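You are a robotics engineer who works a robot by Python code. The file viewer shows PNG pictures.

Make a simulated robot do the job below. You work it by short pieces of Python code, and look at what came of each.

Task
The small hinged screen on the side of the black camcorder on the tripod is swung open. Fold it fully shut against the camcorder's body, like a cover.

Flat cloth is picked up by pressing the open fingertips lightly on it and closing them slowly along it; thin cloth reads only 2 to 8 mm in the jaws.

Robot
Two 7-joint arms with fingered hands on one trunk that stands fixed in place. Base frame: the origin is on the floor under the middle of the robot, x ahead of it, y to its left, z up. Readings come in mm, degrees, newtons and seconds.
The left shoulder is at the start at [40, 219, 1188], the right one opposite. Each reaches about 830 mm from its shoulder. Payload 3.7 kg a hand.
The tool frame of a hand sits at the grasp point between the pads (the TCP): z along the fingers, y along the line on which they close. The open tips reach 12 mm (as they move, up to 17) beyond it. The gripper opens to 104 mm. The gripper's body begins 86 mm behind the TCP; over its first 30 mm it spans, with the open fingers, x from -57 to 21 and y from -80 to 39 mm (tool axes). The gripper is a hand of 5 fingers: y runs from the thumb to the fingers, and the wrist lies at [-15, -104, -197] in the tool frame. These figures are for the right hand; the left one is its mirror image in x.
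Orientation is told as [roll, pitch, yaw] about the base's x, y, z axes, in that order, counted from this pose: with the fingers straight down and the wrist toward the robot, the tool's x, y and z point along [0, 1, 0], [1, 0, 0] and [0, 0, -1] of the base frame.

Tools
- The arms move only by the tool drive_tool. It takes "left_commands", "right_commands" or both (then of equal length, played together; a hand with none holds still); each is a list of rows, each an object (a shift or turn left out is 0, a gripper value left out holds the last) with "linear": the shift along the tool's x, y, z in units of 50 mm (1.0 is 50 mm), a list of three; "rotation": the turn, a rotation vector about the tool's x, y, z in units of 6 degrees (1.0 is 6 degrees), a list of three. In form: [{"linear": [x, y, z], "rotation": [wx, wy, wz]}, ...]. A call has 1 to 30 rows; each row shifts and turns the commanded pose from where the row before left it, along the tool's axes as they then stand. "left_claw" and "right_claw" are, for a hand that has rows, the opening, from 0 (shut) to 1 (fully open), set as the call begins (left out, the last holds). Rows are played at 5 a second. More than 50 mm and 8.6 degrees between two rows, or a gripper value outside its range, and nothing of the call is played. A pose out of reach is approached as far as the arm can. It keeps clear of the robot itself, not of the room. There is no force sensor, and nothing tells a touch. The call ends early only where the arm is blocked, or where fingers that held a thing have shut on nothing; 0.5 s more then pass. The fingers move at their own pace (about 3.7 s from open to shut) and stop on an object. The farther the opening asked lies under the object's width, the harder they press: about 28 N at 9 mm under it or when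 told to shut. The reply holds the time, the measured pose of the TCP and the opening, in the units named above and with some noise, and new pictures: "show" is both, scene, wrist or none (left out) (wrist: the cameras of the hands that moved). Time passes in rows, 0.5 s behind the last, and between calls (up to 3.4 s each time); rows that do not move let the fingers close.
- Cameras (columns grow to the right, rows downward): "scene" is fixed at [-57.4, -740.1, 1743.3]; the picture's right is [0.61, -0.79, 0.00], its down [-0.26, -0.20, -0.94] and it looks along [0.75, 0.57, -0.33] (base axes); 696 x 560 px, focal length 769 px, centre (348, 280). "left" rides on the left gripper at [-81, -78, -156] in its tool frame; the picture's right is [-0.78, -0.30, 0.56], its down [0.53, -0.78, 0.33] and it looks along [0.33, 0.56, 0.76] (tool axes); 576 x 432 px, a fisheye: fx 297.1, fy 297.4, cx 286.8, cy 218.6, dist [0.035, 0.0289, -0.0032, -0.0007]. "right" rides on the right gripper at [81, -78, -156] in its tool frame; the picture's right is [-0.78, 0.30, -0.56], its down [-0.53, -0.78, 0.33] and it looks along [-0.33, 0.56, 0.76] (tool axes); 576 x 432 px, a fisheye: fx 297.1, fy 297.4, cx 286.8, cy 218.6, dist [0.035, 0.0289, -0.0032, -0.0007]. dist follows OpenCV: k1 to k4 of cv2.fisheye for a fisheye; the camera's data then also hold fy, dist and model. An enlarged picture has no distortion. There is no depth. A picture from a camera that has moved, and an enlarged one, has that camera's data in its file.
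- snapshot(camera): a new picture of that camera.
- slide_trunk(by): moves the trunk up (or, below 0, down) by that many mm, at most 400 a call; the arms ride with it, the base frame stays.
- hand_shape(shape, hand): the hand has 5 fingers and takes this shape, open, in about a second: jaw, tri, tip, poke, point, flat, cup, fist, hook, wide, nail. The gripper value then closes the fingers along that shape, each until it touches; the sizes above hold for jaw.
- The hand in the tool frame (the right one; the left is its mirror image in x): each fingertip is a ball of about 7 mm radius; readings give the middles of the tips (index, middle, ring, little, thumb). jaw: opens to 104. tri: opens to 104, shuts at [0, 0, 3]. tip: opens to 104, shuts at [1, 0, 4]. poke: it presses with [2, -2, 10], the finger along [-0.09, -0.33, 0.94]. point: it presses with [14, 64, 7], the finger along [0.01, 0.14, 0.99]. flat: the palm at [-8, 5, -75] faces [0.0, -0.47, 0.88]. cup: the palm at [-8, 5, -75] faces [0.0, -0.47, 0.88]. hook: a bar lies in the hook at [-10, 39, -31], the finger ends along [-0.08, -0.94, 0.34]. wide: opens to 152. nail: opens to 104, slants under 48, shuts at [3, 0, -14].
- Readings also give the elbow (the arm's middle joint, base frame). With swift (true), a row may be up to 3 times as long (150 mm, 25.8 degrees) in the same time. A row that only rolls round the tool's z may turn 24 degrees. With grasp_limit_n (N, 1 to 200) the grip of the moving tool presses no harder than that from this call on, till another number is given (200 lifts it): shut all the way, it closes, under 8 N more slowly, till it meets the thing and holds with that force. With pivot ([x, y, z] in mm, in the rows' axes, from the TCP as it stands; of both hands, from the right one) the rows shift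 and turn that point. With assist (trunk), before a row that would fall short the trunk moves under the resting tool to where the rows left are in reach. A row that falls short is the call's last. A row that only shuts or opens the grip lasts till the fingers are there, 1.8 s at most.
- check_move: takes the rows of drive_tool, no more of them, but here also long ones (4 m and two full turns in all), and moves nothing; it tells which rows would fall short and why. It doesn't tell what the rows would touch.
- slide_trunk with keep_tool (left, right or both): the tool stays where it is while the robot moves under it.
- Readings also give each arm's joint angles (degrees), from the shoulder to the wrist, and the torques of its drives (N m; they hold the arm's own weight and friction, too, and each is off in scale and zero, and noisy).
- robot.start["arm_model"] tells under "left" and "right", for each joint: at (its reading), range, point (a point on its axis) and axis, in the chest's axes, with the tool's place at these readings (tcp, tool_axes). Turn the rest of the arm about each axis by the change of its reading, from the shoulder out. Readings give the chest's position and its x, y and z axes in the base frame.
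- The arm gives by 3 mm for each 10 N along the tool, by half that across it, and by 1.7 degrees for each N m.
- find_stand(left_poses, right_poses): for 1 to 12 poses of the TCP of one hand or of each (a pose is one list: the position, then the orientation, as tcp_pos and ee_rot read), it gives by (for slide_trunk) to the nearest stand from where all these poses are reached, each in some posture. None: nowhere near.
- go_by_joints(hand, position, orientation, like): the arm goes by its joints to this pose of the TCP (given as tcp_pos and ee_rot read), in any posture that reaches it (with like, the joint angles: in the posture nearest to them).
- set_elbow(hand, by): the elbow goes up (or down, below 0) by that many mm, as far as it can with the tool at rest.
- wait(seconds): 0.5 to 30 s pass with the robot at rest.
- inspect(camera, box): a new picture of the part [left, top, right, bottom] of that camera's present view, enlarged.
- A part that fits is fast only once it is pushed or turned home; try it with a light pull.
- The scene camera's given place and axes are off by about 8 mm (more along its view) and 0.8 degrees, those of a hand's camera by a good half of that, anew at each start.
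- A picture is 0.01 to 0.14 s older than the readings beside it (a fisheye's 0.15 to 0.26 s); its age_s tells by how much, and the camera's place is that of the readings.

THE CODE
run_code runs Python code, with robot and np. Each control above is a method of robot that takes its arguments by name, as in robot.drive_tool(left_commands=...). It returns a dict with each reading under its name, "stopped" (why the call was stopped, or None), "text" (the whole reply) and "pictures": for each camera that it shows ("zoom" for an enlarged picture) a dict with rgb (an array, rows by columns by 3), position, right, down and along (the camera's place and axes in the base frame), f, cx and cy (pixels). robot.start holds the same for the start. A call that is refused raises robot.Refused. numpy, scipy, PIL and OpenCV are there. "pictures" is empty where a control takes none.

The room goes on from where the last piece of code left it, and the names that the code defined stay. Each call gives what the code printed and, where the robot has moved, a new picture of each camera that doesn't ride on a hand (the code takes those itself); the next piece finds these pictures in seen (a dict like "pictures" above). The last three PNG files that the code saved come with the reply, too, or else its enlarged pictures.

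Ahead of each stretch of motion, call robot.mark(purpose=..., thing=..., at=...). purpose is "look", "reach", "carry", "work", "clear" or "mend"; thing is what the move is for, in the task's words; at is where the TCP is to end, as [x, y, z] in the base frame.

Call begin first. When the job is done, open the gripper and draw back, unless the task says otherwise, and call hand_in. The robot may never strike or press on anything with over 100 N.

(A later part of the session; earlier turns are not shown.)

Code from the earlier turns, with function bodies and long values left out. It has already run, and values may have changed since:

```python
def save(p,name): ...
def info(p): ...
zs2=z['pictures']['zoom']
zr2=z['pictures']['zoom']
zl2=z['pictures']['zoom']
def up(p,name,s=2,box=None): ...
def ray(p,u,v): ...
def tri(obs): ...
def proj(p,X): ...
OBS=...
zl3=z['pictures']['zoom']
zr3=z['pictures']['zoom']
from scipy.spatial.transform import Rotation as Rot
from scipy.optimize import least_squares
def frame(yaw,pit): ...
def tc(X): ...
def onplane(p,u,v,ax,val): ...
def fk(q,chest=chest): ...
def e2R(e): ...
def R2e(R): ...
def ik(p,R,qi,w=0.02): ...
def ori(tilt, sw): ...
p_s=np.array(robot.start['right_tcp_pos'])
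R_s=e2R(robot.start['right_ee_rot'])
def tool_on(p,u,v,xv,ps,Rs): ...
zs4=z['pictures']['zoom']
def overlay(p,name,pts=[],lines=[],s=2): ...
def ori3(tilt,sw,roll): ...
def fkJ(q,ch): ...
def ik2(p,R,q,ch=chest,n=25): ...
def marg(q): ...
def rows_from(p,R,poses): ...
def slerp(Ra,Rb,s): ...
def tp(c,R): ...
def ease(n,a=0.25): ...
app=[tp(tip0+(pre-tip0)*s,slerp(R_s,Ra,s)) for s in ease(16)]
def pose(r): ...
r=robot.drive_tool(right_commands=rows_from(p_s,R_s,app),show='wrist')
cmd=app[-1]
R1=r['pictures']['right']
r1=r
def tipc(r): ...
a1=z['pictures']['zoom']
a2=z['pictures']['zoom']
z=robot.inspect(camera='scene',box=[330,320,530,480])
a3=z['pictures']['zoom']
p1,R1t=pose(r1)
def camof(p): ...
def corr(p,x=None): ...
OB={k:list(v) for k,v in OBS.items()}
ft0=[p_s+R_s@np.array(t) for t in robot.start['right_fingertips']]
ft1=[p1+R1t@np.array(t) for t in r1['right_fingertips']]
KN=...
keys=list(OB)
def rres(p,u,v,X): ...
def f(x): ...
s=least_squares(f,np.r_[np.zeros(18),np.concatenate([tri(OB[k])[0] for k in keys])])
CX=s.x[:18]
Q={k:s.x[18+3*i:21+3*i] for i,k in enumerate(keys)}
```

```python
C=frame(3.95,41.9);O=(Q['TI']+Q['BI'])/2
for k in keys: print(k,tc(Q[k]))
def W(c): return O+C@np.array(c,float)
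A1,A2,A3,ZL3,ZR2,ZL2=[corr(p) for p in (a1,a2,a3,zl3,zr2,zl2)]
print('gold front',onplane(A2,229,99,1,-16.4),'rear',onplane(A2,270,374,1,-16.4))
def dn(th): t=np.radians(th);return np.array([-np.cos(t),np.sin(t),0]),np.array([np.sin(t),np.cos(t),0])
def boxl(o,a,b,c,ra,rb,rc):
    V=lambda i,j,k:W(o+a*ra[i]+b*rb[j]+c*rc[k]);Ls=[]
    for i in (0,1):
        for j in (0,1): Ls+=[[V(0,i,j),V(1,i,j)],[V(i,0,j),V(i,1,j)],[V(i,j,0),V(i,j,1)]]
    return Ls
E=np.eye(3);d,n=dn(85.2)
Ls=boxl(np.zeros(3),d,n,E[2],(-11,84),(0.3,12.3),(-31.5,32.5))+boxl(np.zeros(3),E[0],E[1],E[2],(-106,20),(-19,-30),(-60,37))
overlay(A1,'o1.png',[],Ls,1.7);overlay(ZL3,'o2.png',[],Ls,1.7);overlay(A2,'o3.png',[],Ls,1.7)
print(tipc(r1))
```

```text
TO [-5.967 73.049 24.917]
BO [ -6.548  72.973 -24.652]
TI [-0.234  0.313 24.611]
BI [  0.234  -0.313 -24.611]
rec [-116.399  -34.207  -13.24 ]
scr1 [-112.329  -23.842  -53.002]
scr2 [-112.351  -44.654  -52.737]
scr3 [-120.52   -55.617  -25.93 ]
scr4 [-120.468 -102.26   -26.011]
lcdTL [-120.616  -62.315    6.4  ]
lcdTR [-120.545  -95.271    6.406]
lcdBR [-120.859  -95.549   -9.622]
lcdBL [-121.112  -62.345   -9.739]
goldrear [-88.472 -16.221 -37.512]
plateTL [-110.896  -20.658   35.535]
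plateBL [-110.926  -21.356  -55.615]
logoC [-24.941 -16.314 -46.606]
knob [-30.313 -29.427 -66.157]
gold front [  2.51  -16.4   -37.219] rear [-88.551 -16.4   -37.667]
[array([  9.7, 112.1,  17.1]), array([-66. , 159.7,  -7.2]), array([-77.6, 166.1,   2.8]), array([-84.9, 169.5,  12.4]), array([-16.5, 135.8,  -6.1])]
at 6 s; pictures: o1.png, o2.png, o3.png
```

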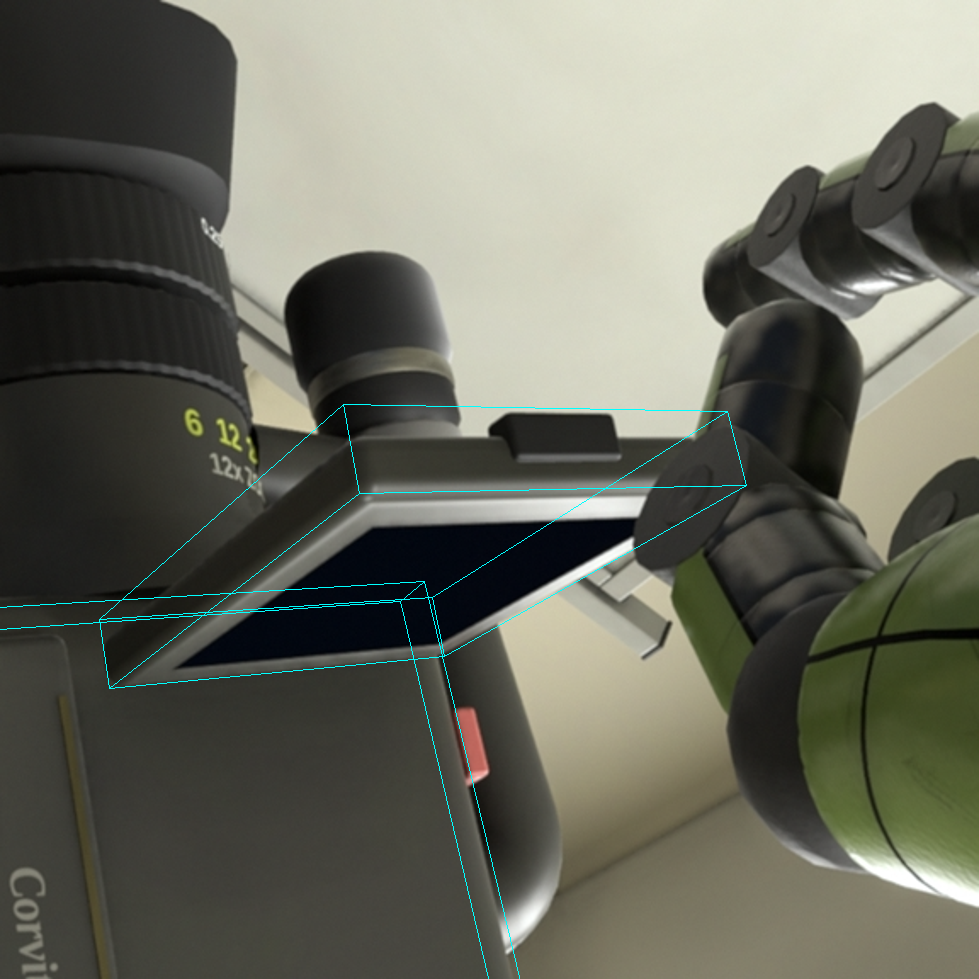

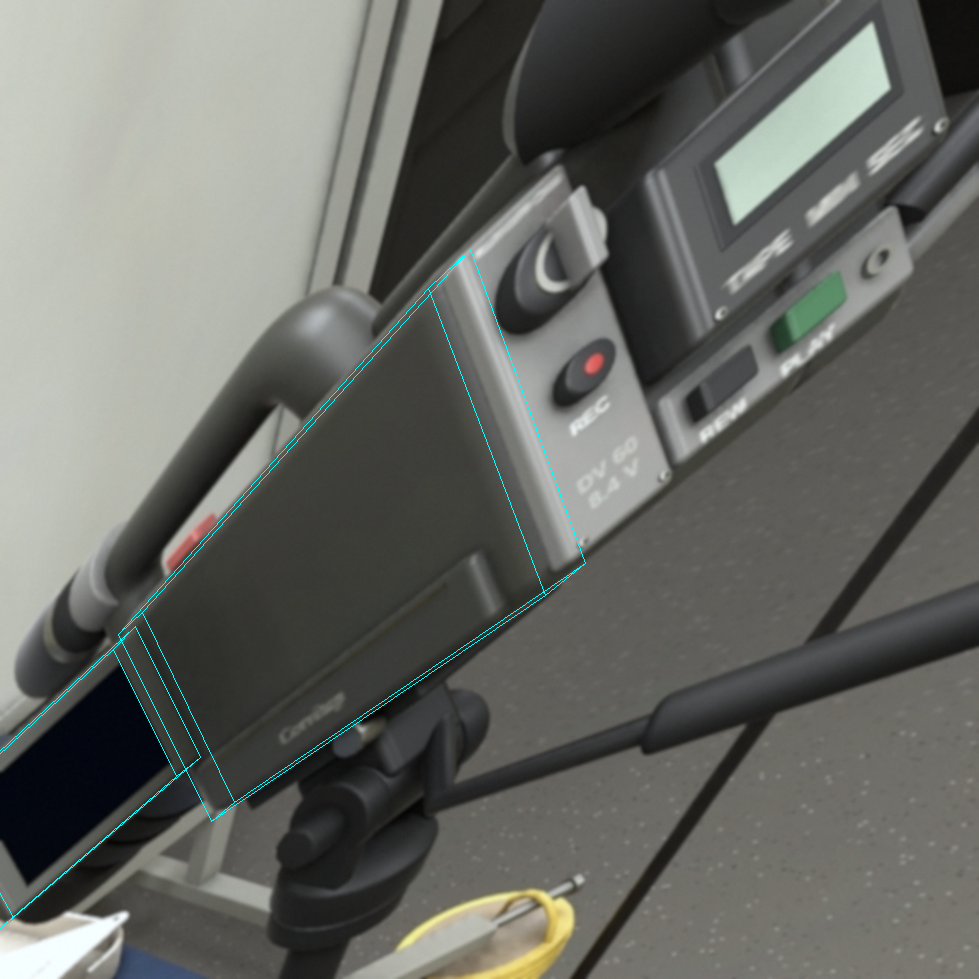

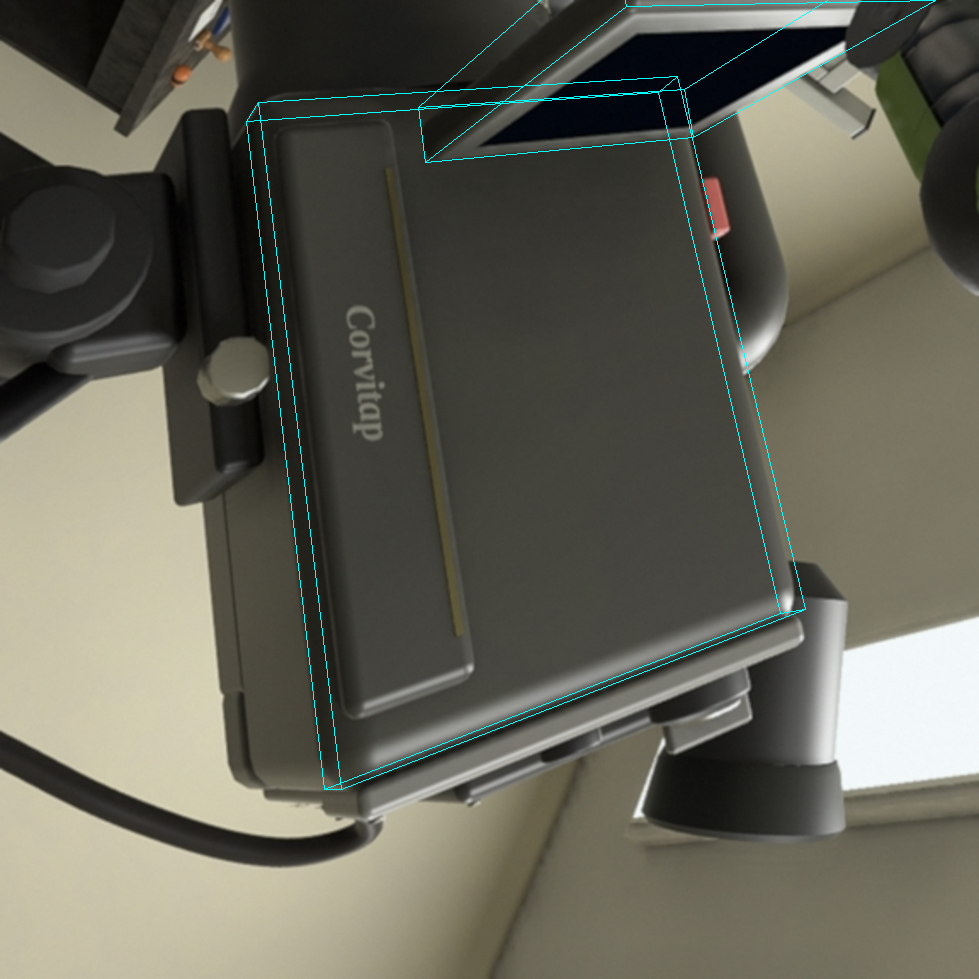

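```python
TIP=np.array([13.5,62.2,0.3])
H=np.array([5.5,-12.5,0]);Uc=-19
def arc(th,r=80,off=12):
    d,n=dn(th);return H+r*d+off*n+np.array([0,0,Uc])
Rb=ori3(-3,1,35)
c0=tc(cmd[0]+cmd[1]@TIP);print(c0,arc(85.2))
# one flowing curve: round the free edge, then on along the arc
b=[c0,np.array([24,104,-14.]),np.array([34,68,Uc]),arc(86)]
bez=[sum(w*x for w,x in zip([(1-t)**3,3*t*(1-t)**2,3*t*t*(1-t),t**3],b)) for t in np.linspace(0,1,60)]
path=np.array(bez+[arc(a) for a in np.linspace(85,18,68)])
sl=np.r_[0,np.cumsum(np.linalg.norm(np.diff(path,axis=0),axis=1))];print(sl[59],sl[-1])
mv=[]
for s_ in ease(24,0.12)*sl[-1]:
    c=np.array([np.interp(s_,sl,path[:,i]) for i in range(3)]);R=slerp(cmd[1],Rb,min(1,s_/(0.8*sl[59])));mv.append(tp(c,R))
    th=tc(mv[-1][0]+R@np.array([17.5,30.5,-27.2]));print(c.round(1),'thumb',th.round(1),'midPIP',tc(mv[-1][0]+R@np.array([-10,31,-36])).round(1))
rows=rows_from(*cmd,mv);print(robot.check_move(right_commands=rows)['text'])
```

```text
[ 10.452 111.979  15.381] [ 10.764  68.224 -19.   ]
69.06563193531812 165.07252453961183
[ 11.  111.6  14.2] thumb [-15.1 135.3  -9. ] midPIP [-31.6 143.7  13.2]
[ 12.7 110.4  10.7] thumb [-13.2 134.3 -12.5] midPIP [-29.7 142.7   9.7]
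[ 15.5 107.6   5.2] thumb [-10.2 131.8 -17.9] midPIP [-26.6 140.4   4.2]
[ 18.5 103.4  -0.6] thumb [ -6.9 127.9 -23.7] midPIP [-23.1 136.7  -1.5]
[21.3 98.1 -5.7] thumb [ -3.9 122.9 -28.7] midPIP [-19.9 132.   -6.5]
[ 23.5  92.  -10.1] thumb [ -1.4 117.2 -33. ] midPIP [-17.3 126.4 -10.8]
[ 24.7  85.2 -13.7] thumb [  0.2 110.7 -36.6] midPIP [-15.6 120.1 -14.3]
[ 24.4  78.  -16.5] thumb [  0.1 103.8 -39.4] midPIP [-15.5 113.4 -17.1]
[ 21.   71.4 -18.4] thumb [ -3.1  97.3 -41.2] midPIP [-18.6 107.  -18.9]
[ 14.   68.3 -19. ] thumb [-10.1  94.2 -41.8] midPIP [-25.6 103.9 -19.5]
[  6.2  68.4 -19. ] thumb [-17.9  94.3 -41.8] midPIP [-33.4 104.  -19.5]
[ -1.6  68.1 -19. ] thumb [-25.7  94.  -41.8] midPIP [-41.2 103.7 -19.5]
[ -9.3  67.  -19. ] thumb [-33.5  93.  -41.8] midPIP [-49.  102.7 -19.5]
[-16.9  65.2 -19. ] thumb [-41.1  91.1 -41.8] midPIP [-56.6 100.9 -19.5]
[-24.3  62.7 -19. ] thumb [-48.4  88.6 -41.8] midPIP [-64.   98.3 -19.5]
[-31.4  59.5 -19. ] thumb [-55.6  85.4 -41.8] midPIP [-71.1  95.1 -19.5]
[-38.2  55.6 -19. ] thumb [-62.3  81.5 -41.8] midPIP [-77.8  91.2 -19.5]
[-44.5  51.1 -19. ] thumb [-68.7  77.  -41.8] midPIP [-84.2  86.7 -19.5]
[-50.4  45.9 -19. ] thumb [-74.6  71.9 -41.8] midPIP [-90.1  81.6 -19.5]
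[-55.8  40.3 -19. ] thumb [-80.   66.2 -41.8] midPIP [-95.5  75.9 -19.5]
[-60.6  34.1 -19. ] thumb [-84.8  60.  -41.8] midPIP [-100.3   69.7  -19.5]
[-64.3  28.4 -19. ] thumb [-88.4  54.3 -41.8] midPIP [-104.    64.   -19.5]
[-66.3  24.8 -19. ] thumb [-90.4  50.8 -41.8] midPIP [-105.9   60.5  -19.5]
[-66.9  23.6 -19. ] thumb [-91.   49.6 -41.8] midPIP [-106.5   59.3  -19.5]
every row is in reach
right fingertips at the last pose, as now bent (base frame): [[529.0, -439.0, 1361.0], [457.0, -389.0, 1392.0], [455.0, -383.0, 1407.0], [456.0, -378.0, 1419.0], [495.0, -416.0, 1360.0]]
at 6 s; pictures: scene
```

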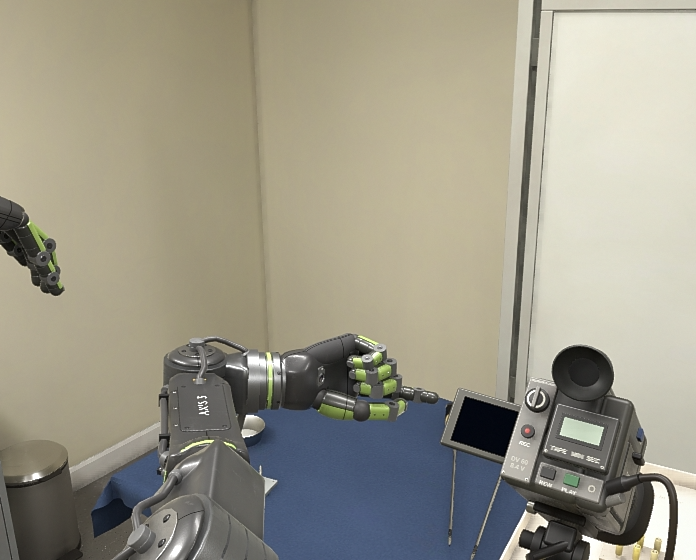

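```python
path=np.array(bez+[arc(a) for a in np.linspace(85,55,31)])
sl=np.r_[0,np.cumsum(np.linalg.norm(np.diff(path,axis=0),axis=1))]
mv=[]
for s_ in ease(17,0.15)*sl[-1]:
    c=np.array([np.interp(s_,sl,path[:,i]) for i in range(3)]);mv.append(tp(c,slerp(cmd[1],Rb,min(1,s_/(0.8*sl[59])))))
robot.mark(purpose='work',thing="the camcorder's hinged screen",at=mv[-1][0].round().tolist())
r=robot.drive_tool(right_commands=rows_from(*cmd,mv),show='wrist');cmd=mv[-1];r2=r
def rep(r):
    print(r['stopped'],{k:r[k] for k in ('t','right_tcp_pos','right_ee_rot','right_joint angles','right_joint torques','right_elbow')},r['right_fingertips'][0]);print('cmd',cmd[0],R2e(cmd[1]),tc(cmd[0]+cmd[1]@TIP),'meas',tipc(r)[0])
rep(r);up(r['pictures']['right'],'r2.png')
z=robot.inspect(camera='right',box=[170,110,390,330]); b1=z['pictures']['zoom']; up(b1,'b1.png')
z=robot.inspect(camera='scene',box=[425,365,565,495]); b3=z['pictures']['zoom']; up(b3,'b3.png',1)
```

```text
None {'t': 9.5, 'right_tcp_pos': [496.3, -407.4, 1358.2], 'right_ee_rot': [-91.5, 7.0, 6.4], 'right_joint angles': [-30.5, 134.4, 52.3, 110.2, 42.1, -96.6, -3.7], 'right_joint torques': [15.22, 5.93, 3.71, -4.02, -0.97, -0.26, 0.02], 'right_elbow': [168.0, -436.2, 1383.4]} [13.6, 63.3, 0.2]
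cmd [ 493.668 -407.799 1356.815] [-91.576   6.961   6.508] [-30.556  59.915 -19.   ] meas [-28.5  60.2 -15.7]
at 10 s; pictures: scene, r2.png, b1.png, b3.png
```

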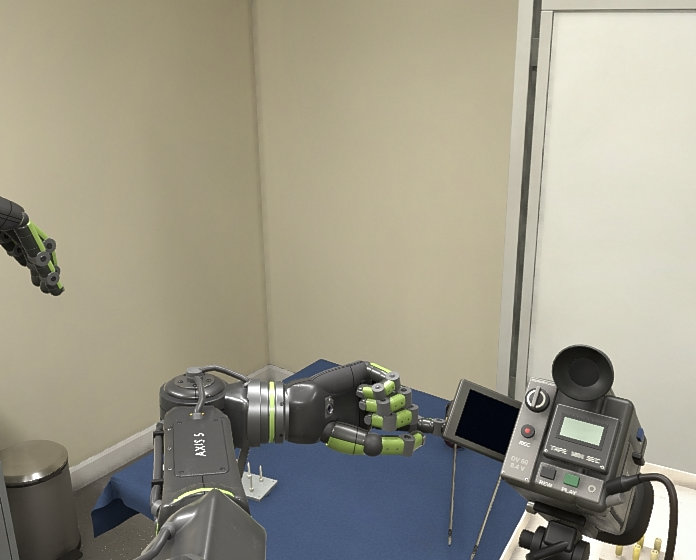

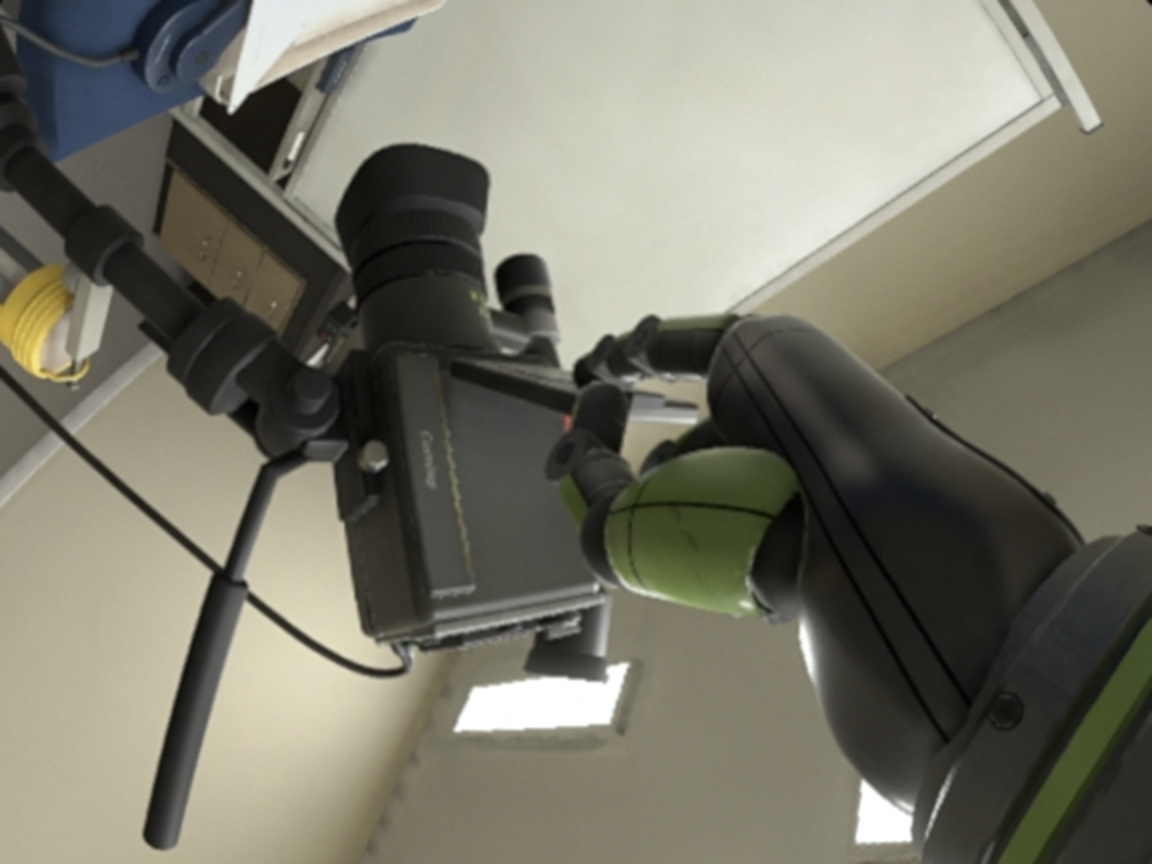

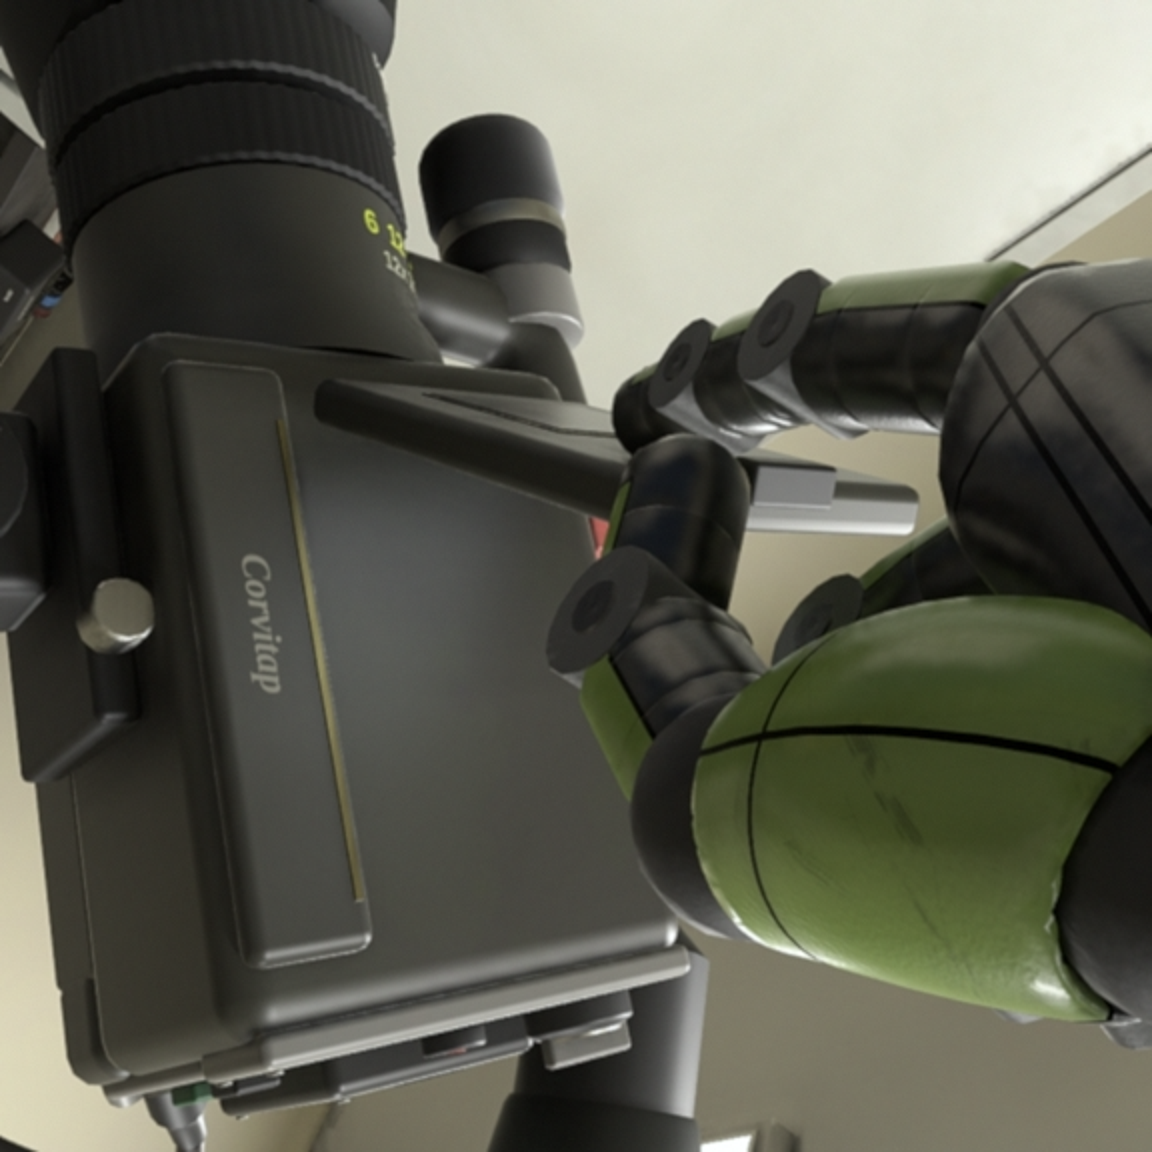

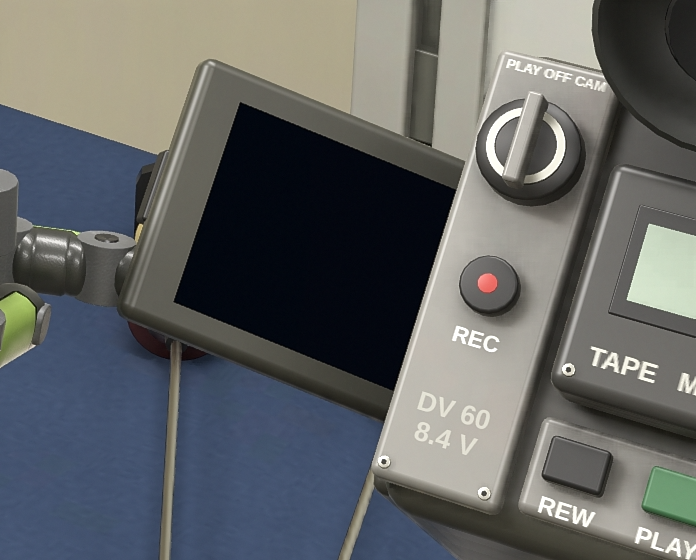

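```python
B1,B3=corr(b1),corr(b3)
def scr(th,H=H):
    d0,n0=dn(85.2);a=-H@d0;b_=-H@n0;d,n=dn(th)
    return boxl(H+a*d+b_*n,d,n,E[2],(-11,84),(0.3,9),(-31.5,32.5))+boxl(H+a*d+b_*n,d,n,E[2],(0,73.3),(0,0),(-24.6,24.8))
body=boxl(np.zeros(3),E[0],E[1],E[2],(-106,20),(-19,-19),(-60,37))
p2,R2t=pose(r2)
overlay(B1,'o1.png',[Q['goldrear'],Q['logoC'],Q['knob'],Q['plateTL'],Q['plateBL'],W([2.5,-16.4,-37.2]),p2+R2t@np.array(r2['right_fingertips'][0])],scr(56.5)+body,2)
overlay(B3,'o2.png',[Q['rec']],scr(56.5),1.5)
print(onplane(B3,240,102,2,24.9),onplane(B3,174,301,2,-24.65))
for nm,o in [('goldrear',[(A2,270,374),(B1,360/2,900/2),(ZL3,262,344.5)]),('goldfront',[(A2,229,99),(B1,281/2,419/2)])]:
    X,e=tri(o);print(nm,tc(X),e)
z=robot.inspect(camera='left',box=[470,0,576,40]); bl=z['pictures']['zoom']; overlay(corr(bl),'o3.png',[Q['rec']],scr(56.5),1.5)
```

```text
[-46.963  54.508  24.9  ] [-49.596  53.276 -24.65 ]
goldrear [-86.955 -17.266 -37.497] [1.6, 1.8, 0.3]
goldfront [  1.363  -9.671 -40.425] [1.4, 1.4]
at 10 s; pictures: o1.png, o2.png, o3.png
```

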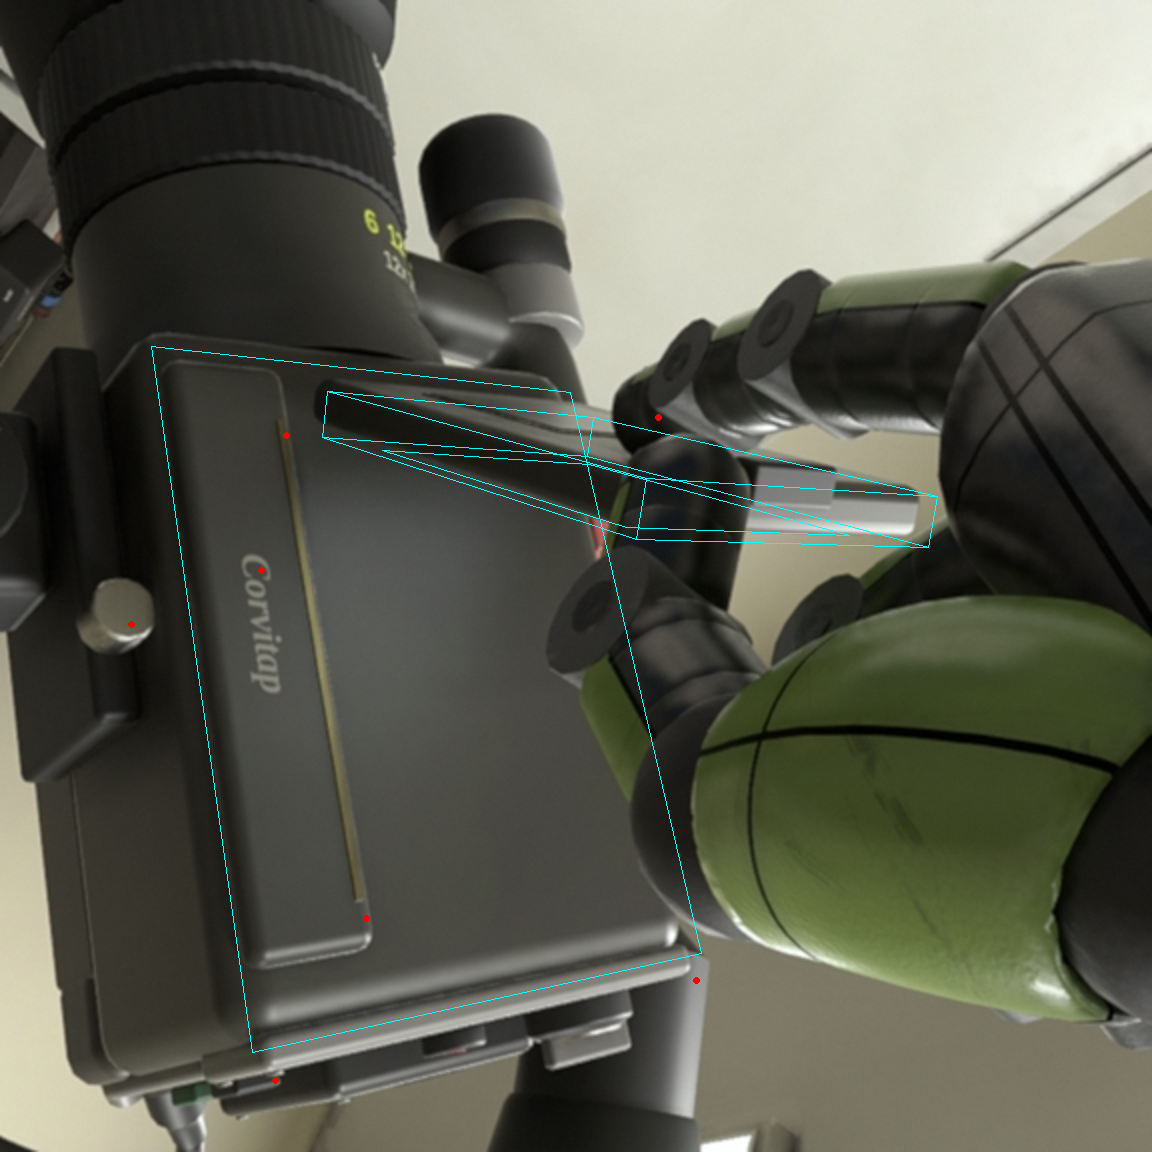

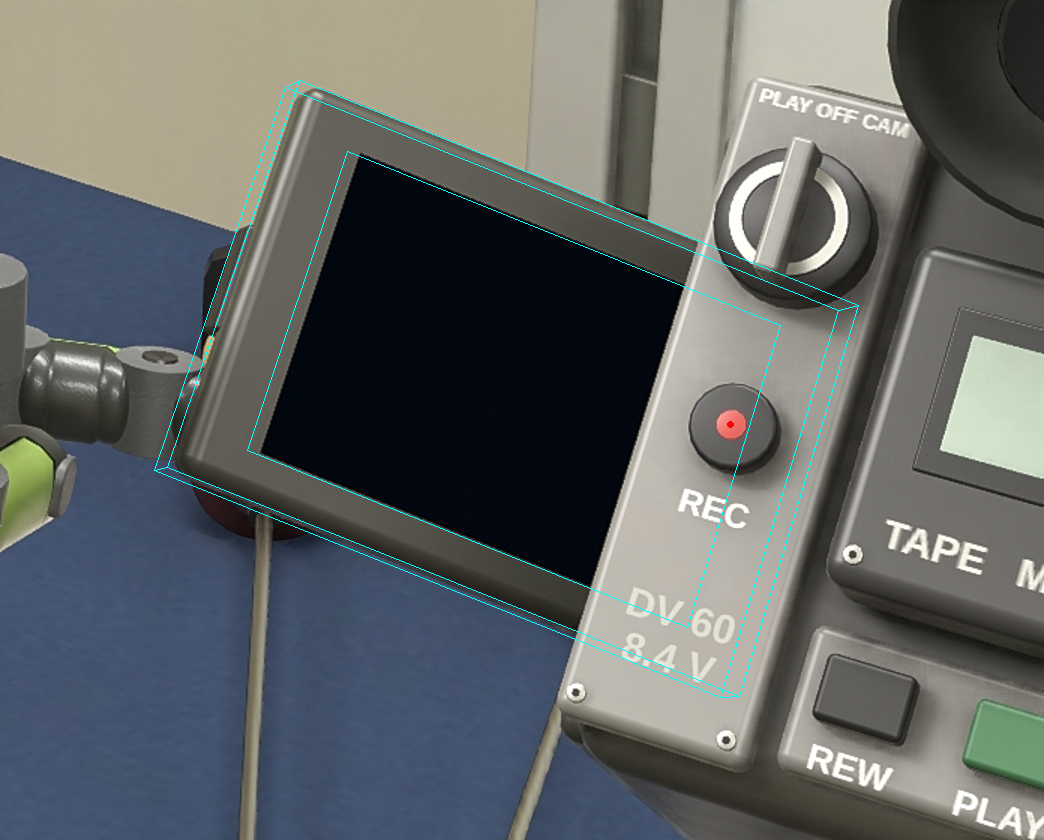

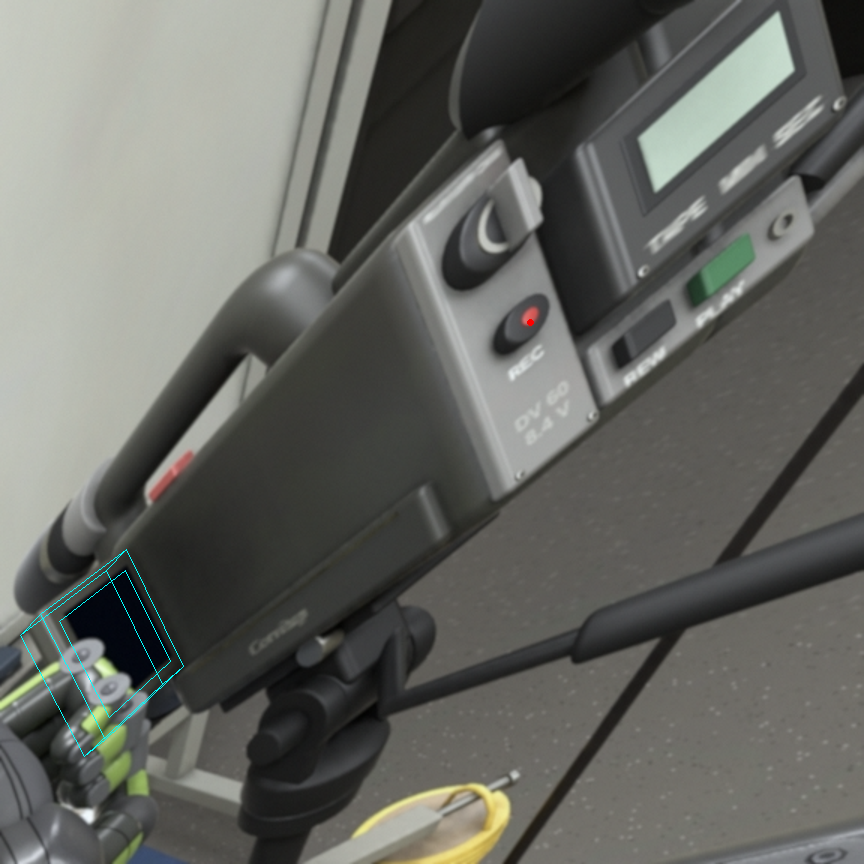

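```python
mv=[tp(arc(55+(7-55)*s_),Rb) for s_ in ease(11,0.2)]
robot.mark(purpose='work',thing="the camcorder's hinged screen",at=mv[-1][0].round().tolist())
r=robot.drive_tool(right_commands=rows_from(*cmd,mv));cmd=mv[-1];r3=r;rep(r)
z=robot.inspect(camera='right',box=[170,70,390,290]); c1=z['pictures']['zoom']; up(c1,'c1.png');rep(z) if 'right_tcp_pos' in z else None
z=robot.inspect(camera='scene',box=[425,365,565,495]); c3=z['pictures']['zoom']; up(c3,'c3.png',1.5)
z=robot.inspect(camera='left',box=[470,0,576,40]); cl=z['pictures']['zoom']; up(cl,'cl.png')
```

```text
None {'t': 12.2, 'right_tcp_pos': [464.8, -460.3, 1385.6], 'right_ee_rot': [-91.5, 7.0, 6.4], 'right_joint angles': [-23.7, 124.9, 51.7, 111.2, 40.6, -93.2, -13.6], 'right_joint torques': [12.63, 9.3, 3.82, -4.33, -0.87, 0.05, 0.01], 'right_elbow': [131.1, -471.3, 1360.9]} [13.6, 63.3, 0.2]
cmd [ 466.063 -460.581 1384.787] [-91.576   6.961   6.508] [-72.441   9.16  -19.   ] meas [-72.9   9.6 -18.7]
at 12 s; pictures: scene, c1.png, c3.png, cl.png
```

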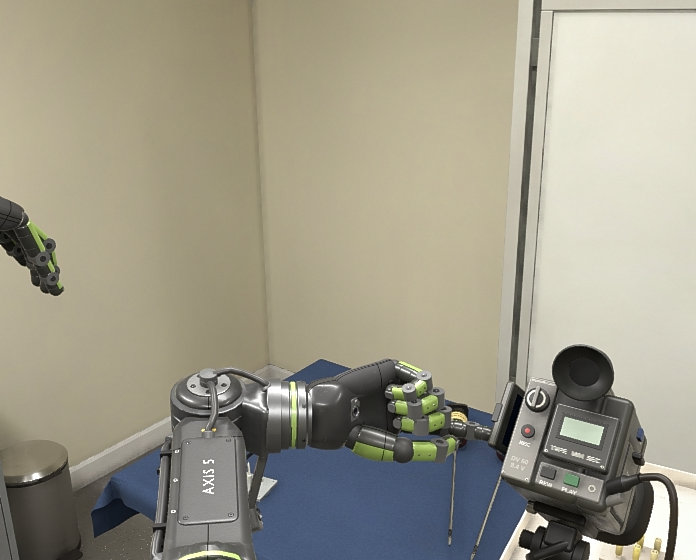

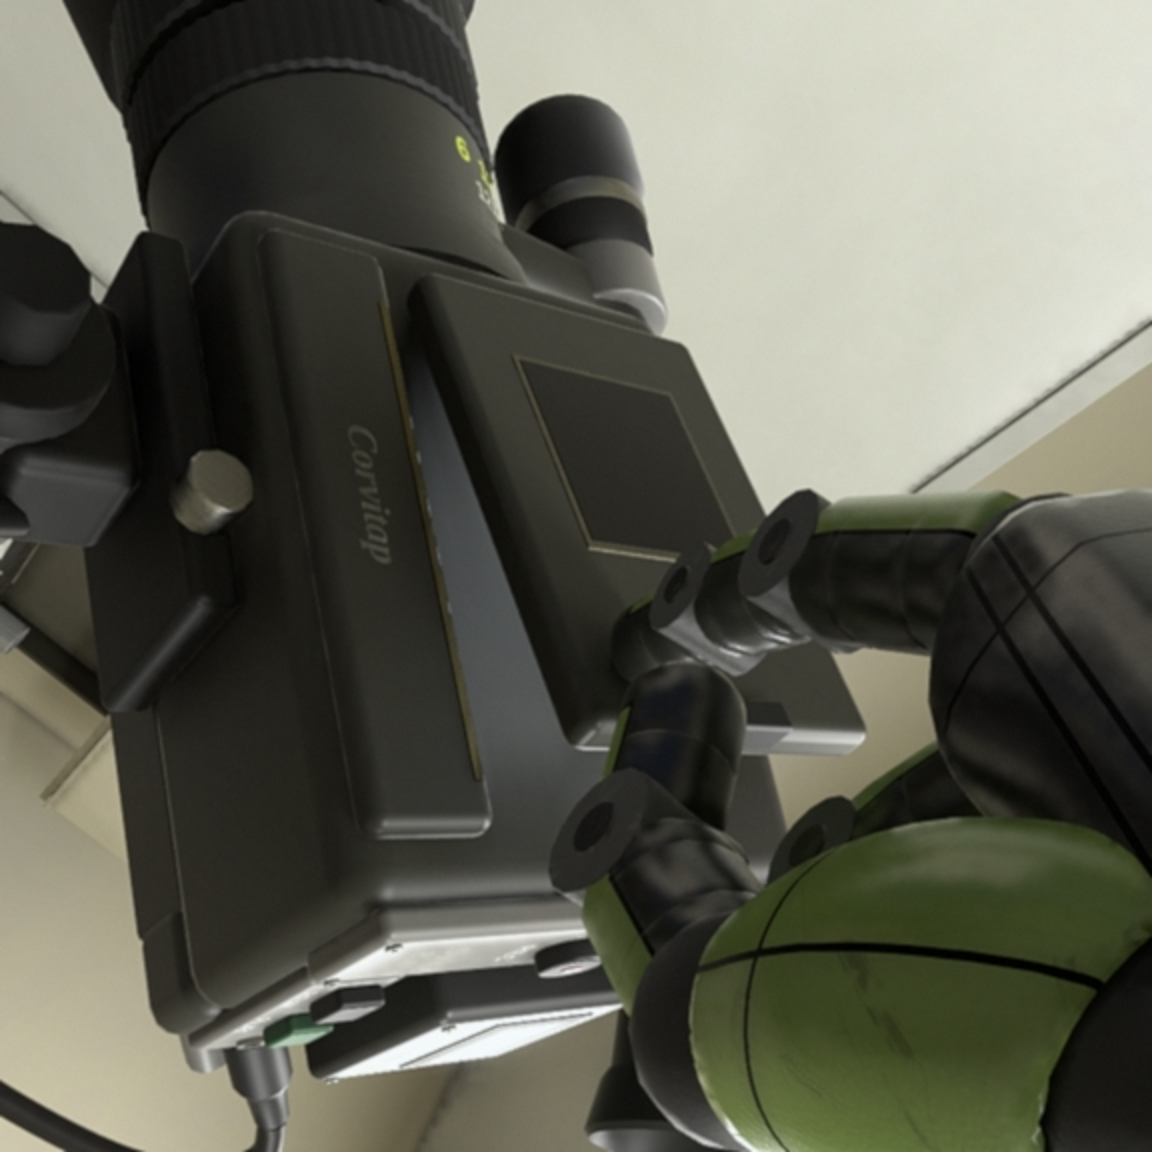

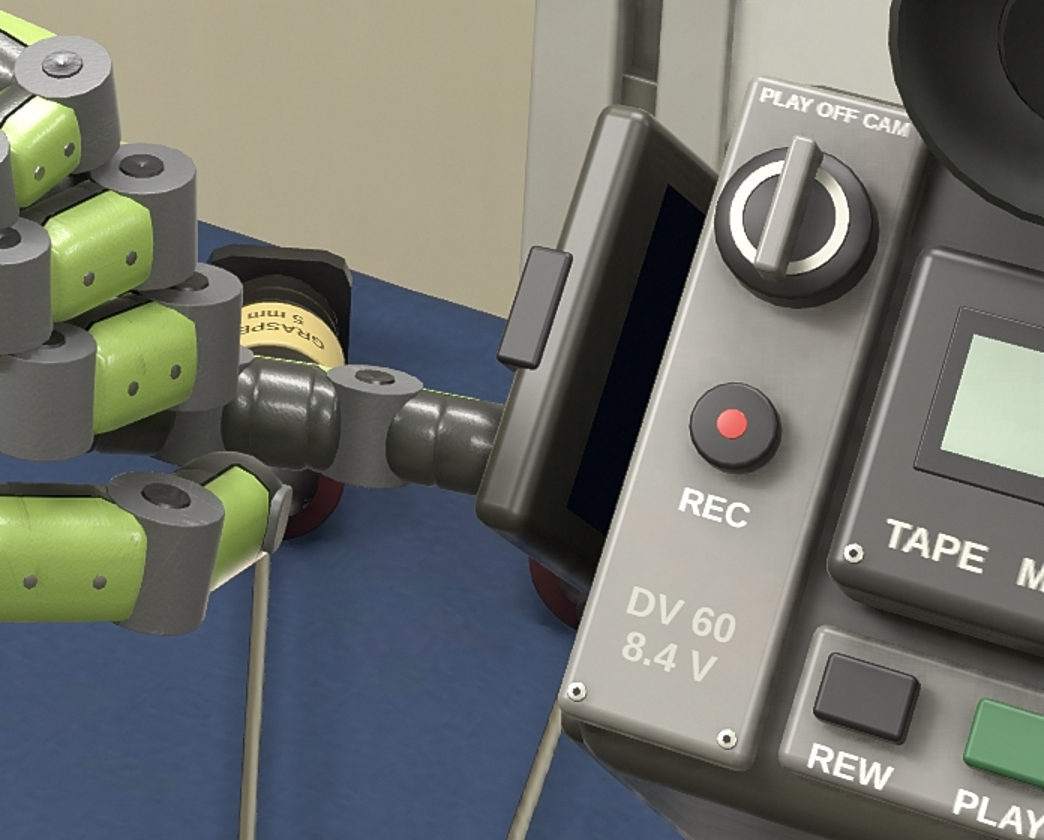

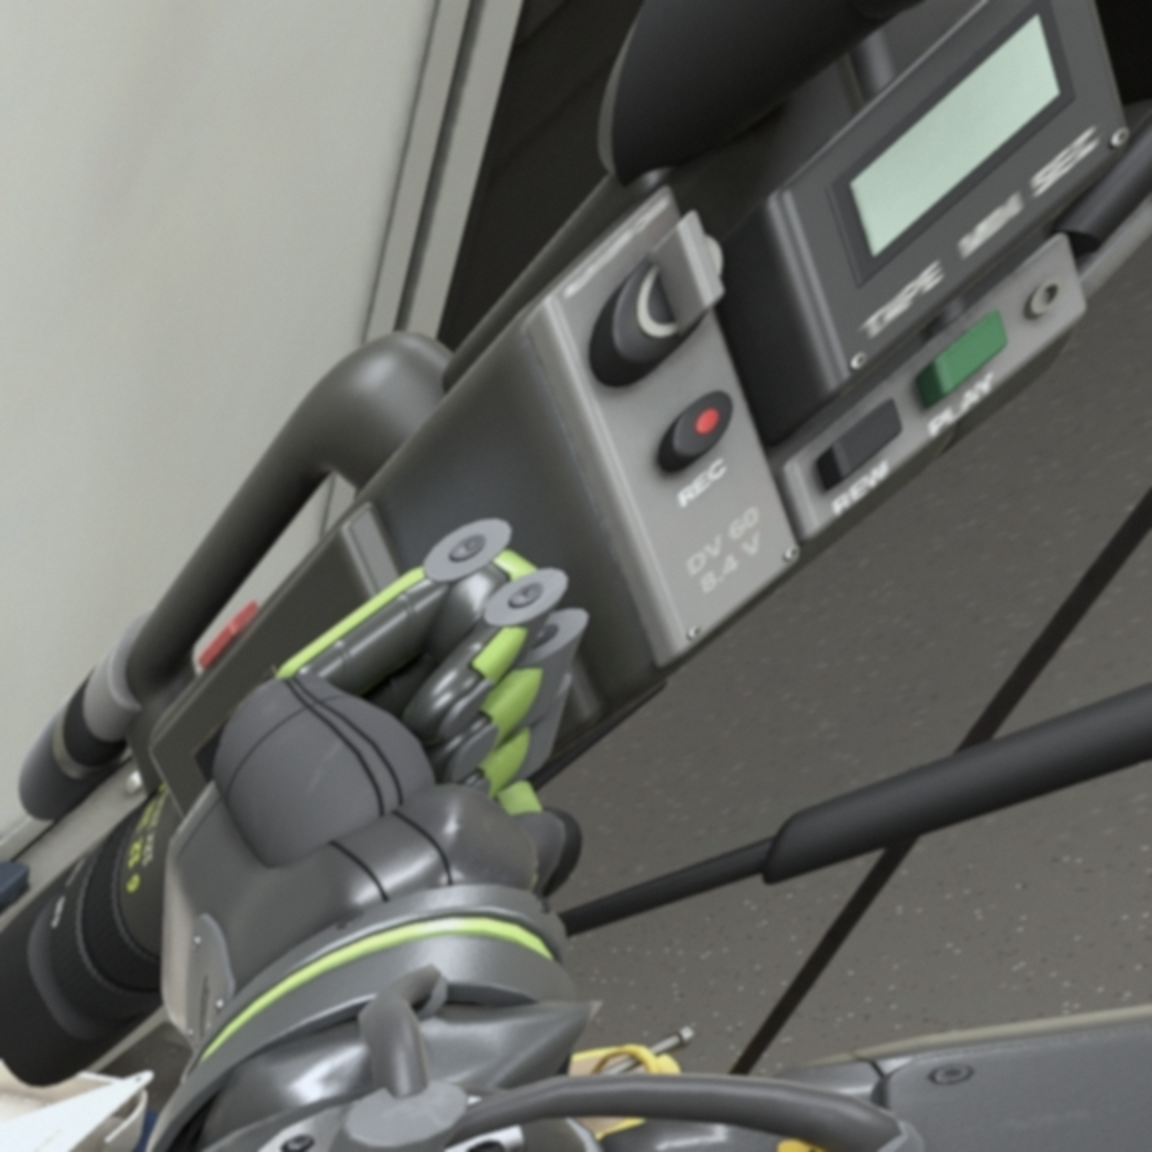

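```python
C1,C3=corr(c1),corr(c3)
def refine(p,obs):
    M=np.c_[p['right'],p['down'],p['along']]
    def mk(x):
        q=dict(p);q['position']=p['position']+x[:3];q['right'],q['down'],q['along']=(M@Rot.from_rotvec(np.radians(x[3:])).as_matrix()).T;return q
    s=least_squares(lambda x:np.r_[x/np.array([2,2,2,.2,.2,.2]),np.concatenate([rres(mk(x),u,v,X)/0.5 for u,v,X in obs])],np.zeros(6));print('refine',C.T@s.x[:3],s.x[3:],s.cost);return mk(s.x)
GF=W([2.5,-16.4,-37.2])
C1r=refine(C1,[(478/2,780/2,Q['goldrear']),(384/2,305/2,GF),(360/2,426/2,Q['logoC']),(220/2,483/2,Q['knob']),(393/2,947/2,Q['scr1']),(447/2,1027/2,Q['scr3']),(331/2,1081/2,Q['scr4'])])
print('inner bottom edge',onplane(C1r,412/2,325/2,2,-31.5),onplane(C1r,565/2,735/2,2,-31.5))
print('outer top edge',onplane(C1r,686/2,347/2,2,31.5),onplane(C1r,864/2,728/2,2,31.5))
print('scene display corners',onplane(C3,668/1.5,184/1.5,2,24.9),onplane(C3,567/1.5,509/1.5,2,-24.65),onplane(C3,668/1.5,184/1.5,0,-79),onplane(C3,567/1.5,509/1.5,0,-79))
overlay(C1r,'o1.png',[Q['goldrear'],GF,Q['knob'],Q['scr1']],scr(7)+body,2)
overlay(C3,'o2.png',[Q['rec']],scr(7)+body,1.5)
```

```text
refine [-2.37  -0.585  0.265] [-0.102  0.01  -0.125] 4.308672970763014
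inner bottom edge [ -0.403 -16.119 -31.5  ] [-87.118   0.661 -31.5  ]
outer top edge [ 6.207 -9.464 31.5  ] [-86.093   7.212  31.5  ]
scene display corners [-80.059  -4.44   24.9  ] [-81.249  -5.11  -24.65 ] [-79.     -4.097  25.147] [-79.     -4.382 -24.287]
at 12 s; pictures: o1.png, o2.png
```

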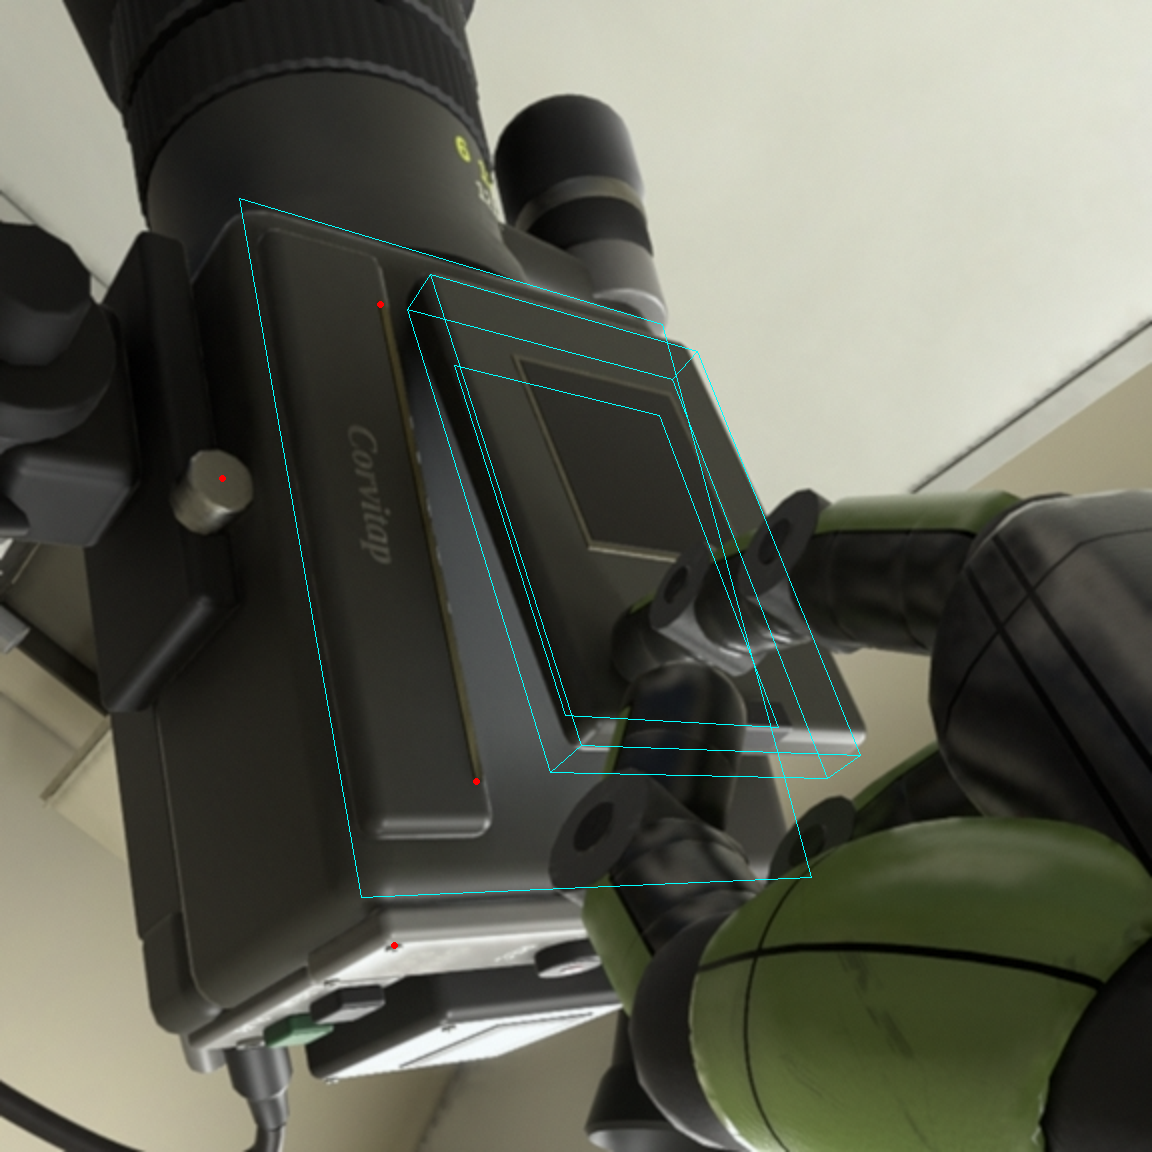

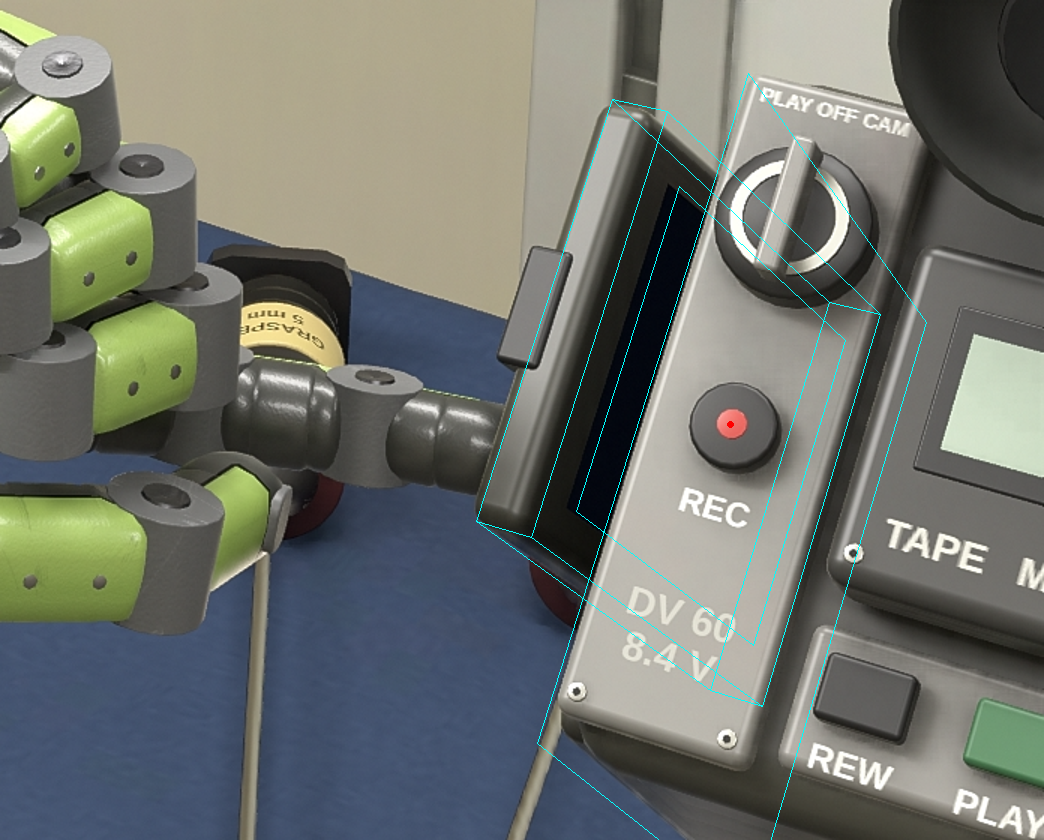

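```python
ca=arc(7);cb=np.array([-73.5,-6.2,Uc])
mv=[tp(ca+(cb-ca)*s_,Rb) for s_ in (0.2,0.47,0.7,0.86,0.96,1.0)]
robot.mark(purpose='work',thing="the camcorder's hinged screen",at=mv[-1][0].round().tolist())
r=robot.drive_tool(right_commands=rows_from(*cmd,mv));cmd=mv[-1];r4=r;rep(r)
z=robot.inspect(camera='right',box=[170,70,390,290]); d1=z['pictures']['zoom']; up(d1,'d1.png')
z=robot.inspect(camera='scene',box=[425,365,565,495]); d3=z['pictures']['zoom']; overlay(corr(d3),'d3.png',[Q['rec']],[],1.5)
z=robot.inspect(camera='left',box=[470,0,576,40]); dl=z['pictures']['zoom']; up(dl,'dl.png')
```

```text
None {'t': 13.9, 'right_tcp_pos': [466.5, -475.2, 1387.4], 'right_ee_rot': [-91.5, 7.0, 6.4], 'right_joint angles': [-23.0, 123.1, 50.8, 110.4, 39.7, -91.3, -15.2], 'right_joint torques': [12.55, 8.66, 3.79, -3.43, -0.95, 0.09, 0.09], 'right_elbow': [122.9, -473.4, 1352.3]} [13.6, 63.3, 0.2]
cmd [ 466.335 -475.958 1385.494] [-91.576   6.961   6.508] [-73.5  -6.2 -19. ] meas [-73.6  -5.4 -16.9]
at 14 s; pictures: scene, d1.png, d3.png, dl.png
```

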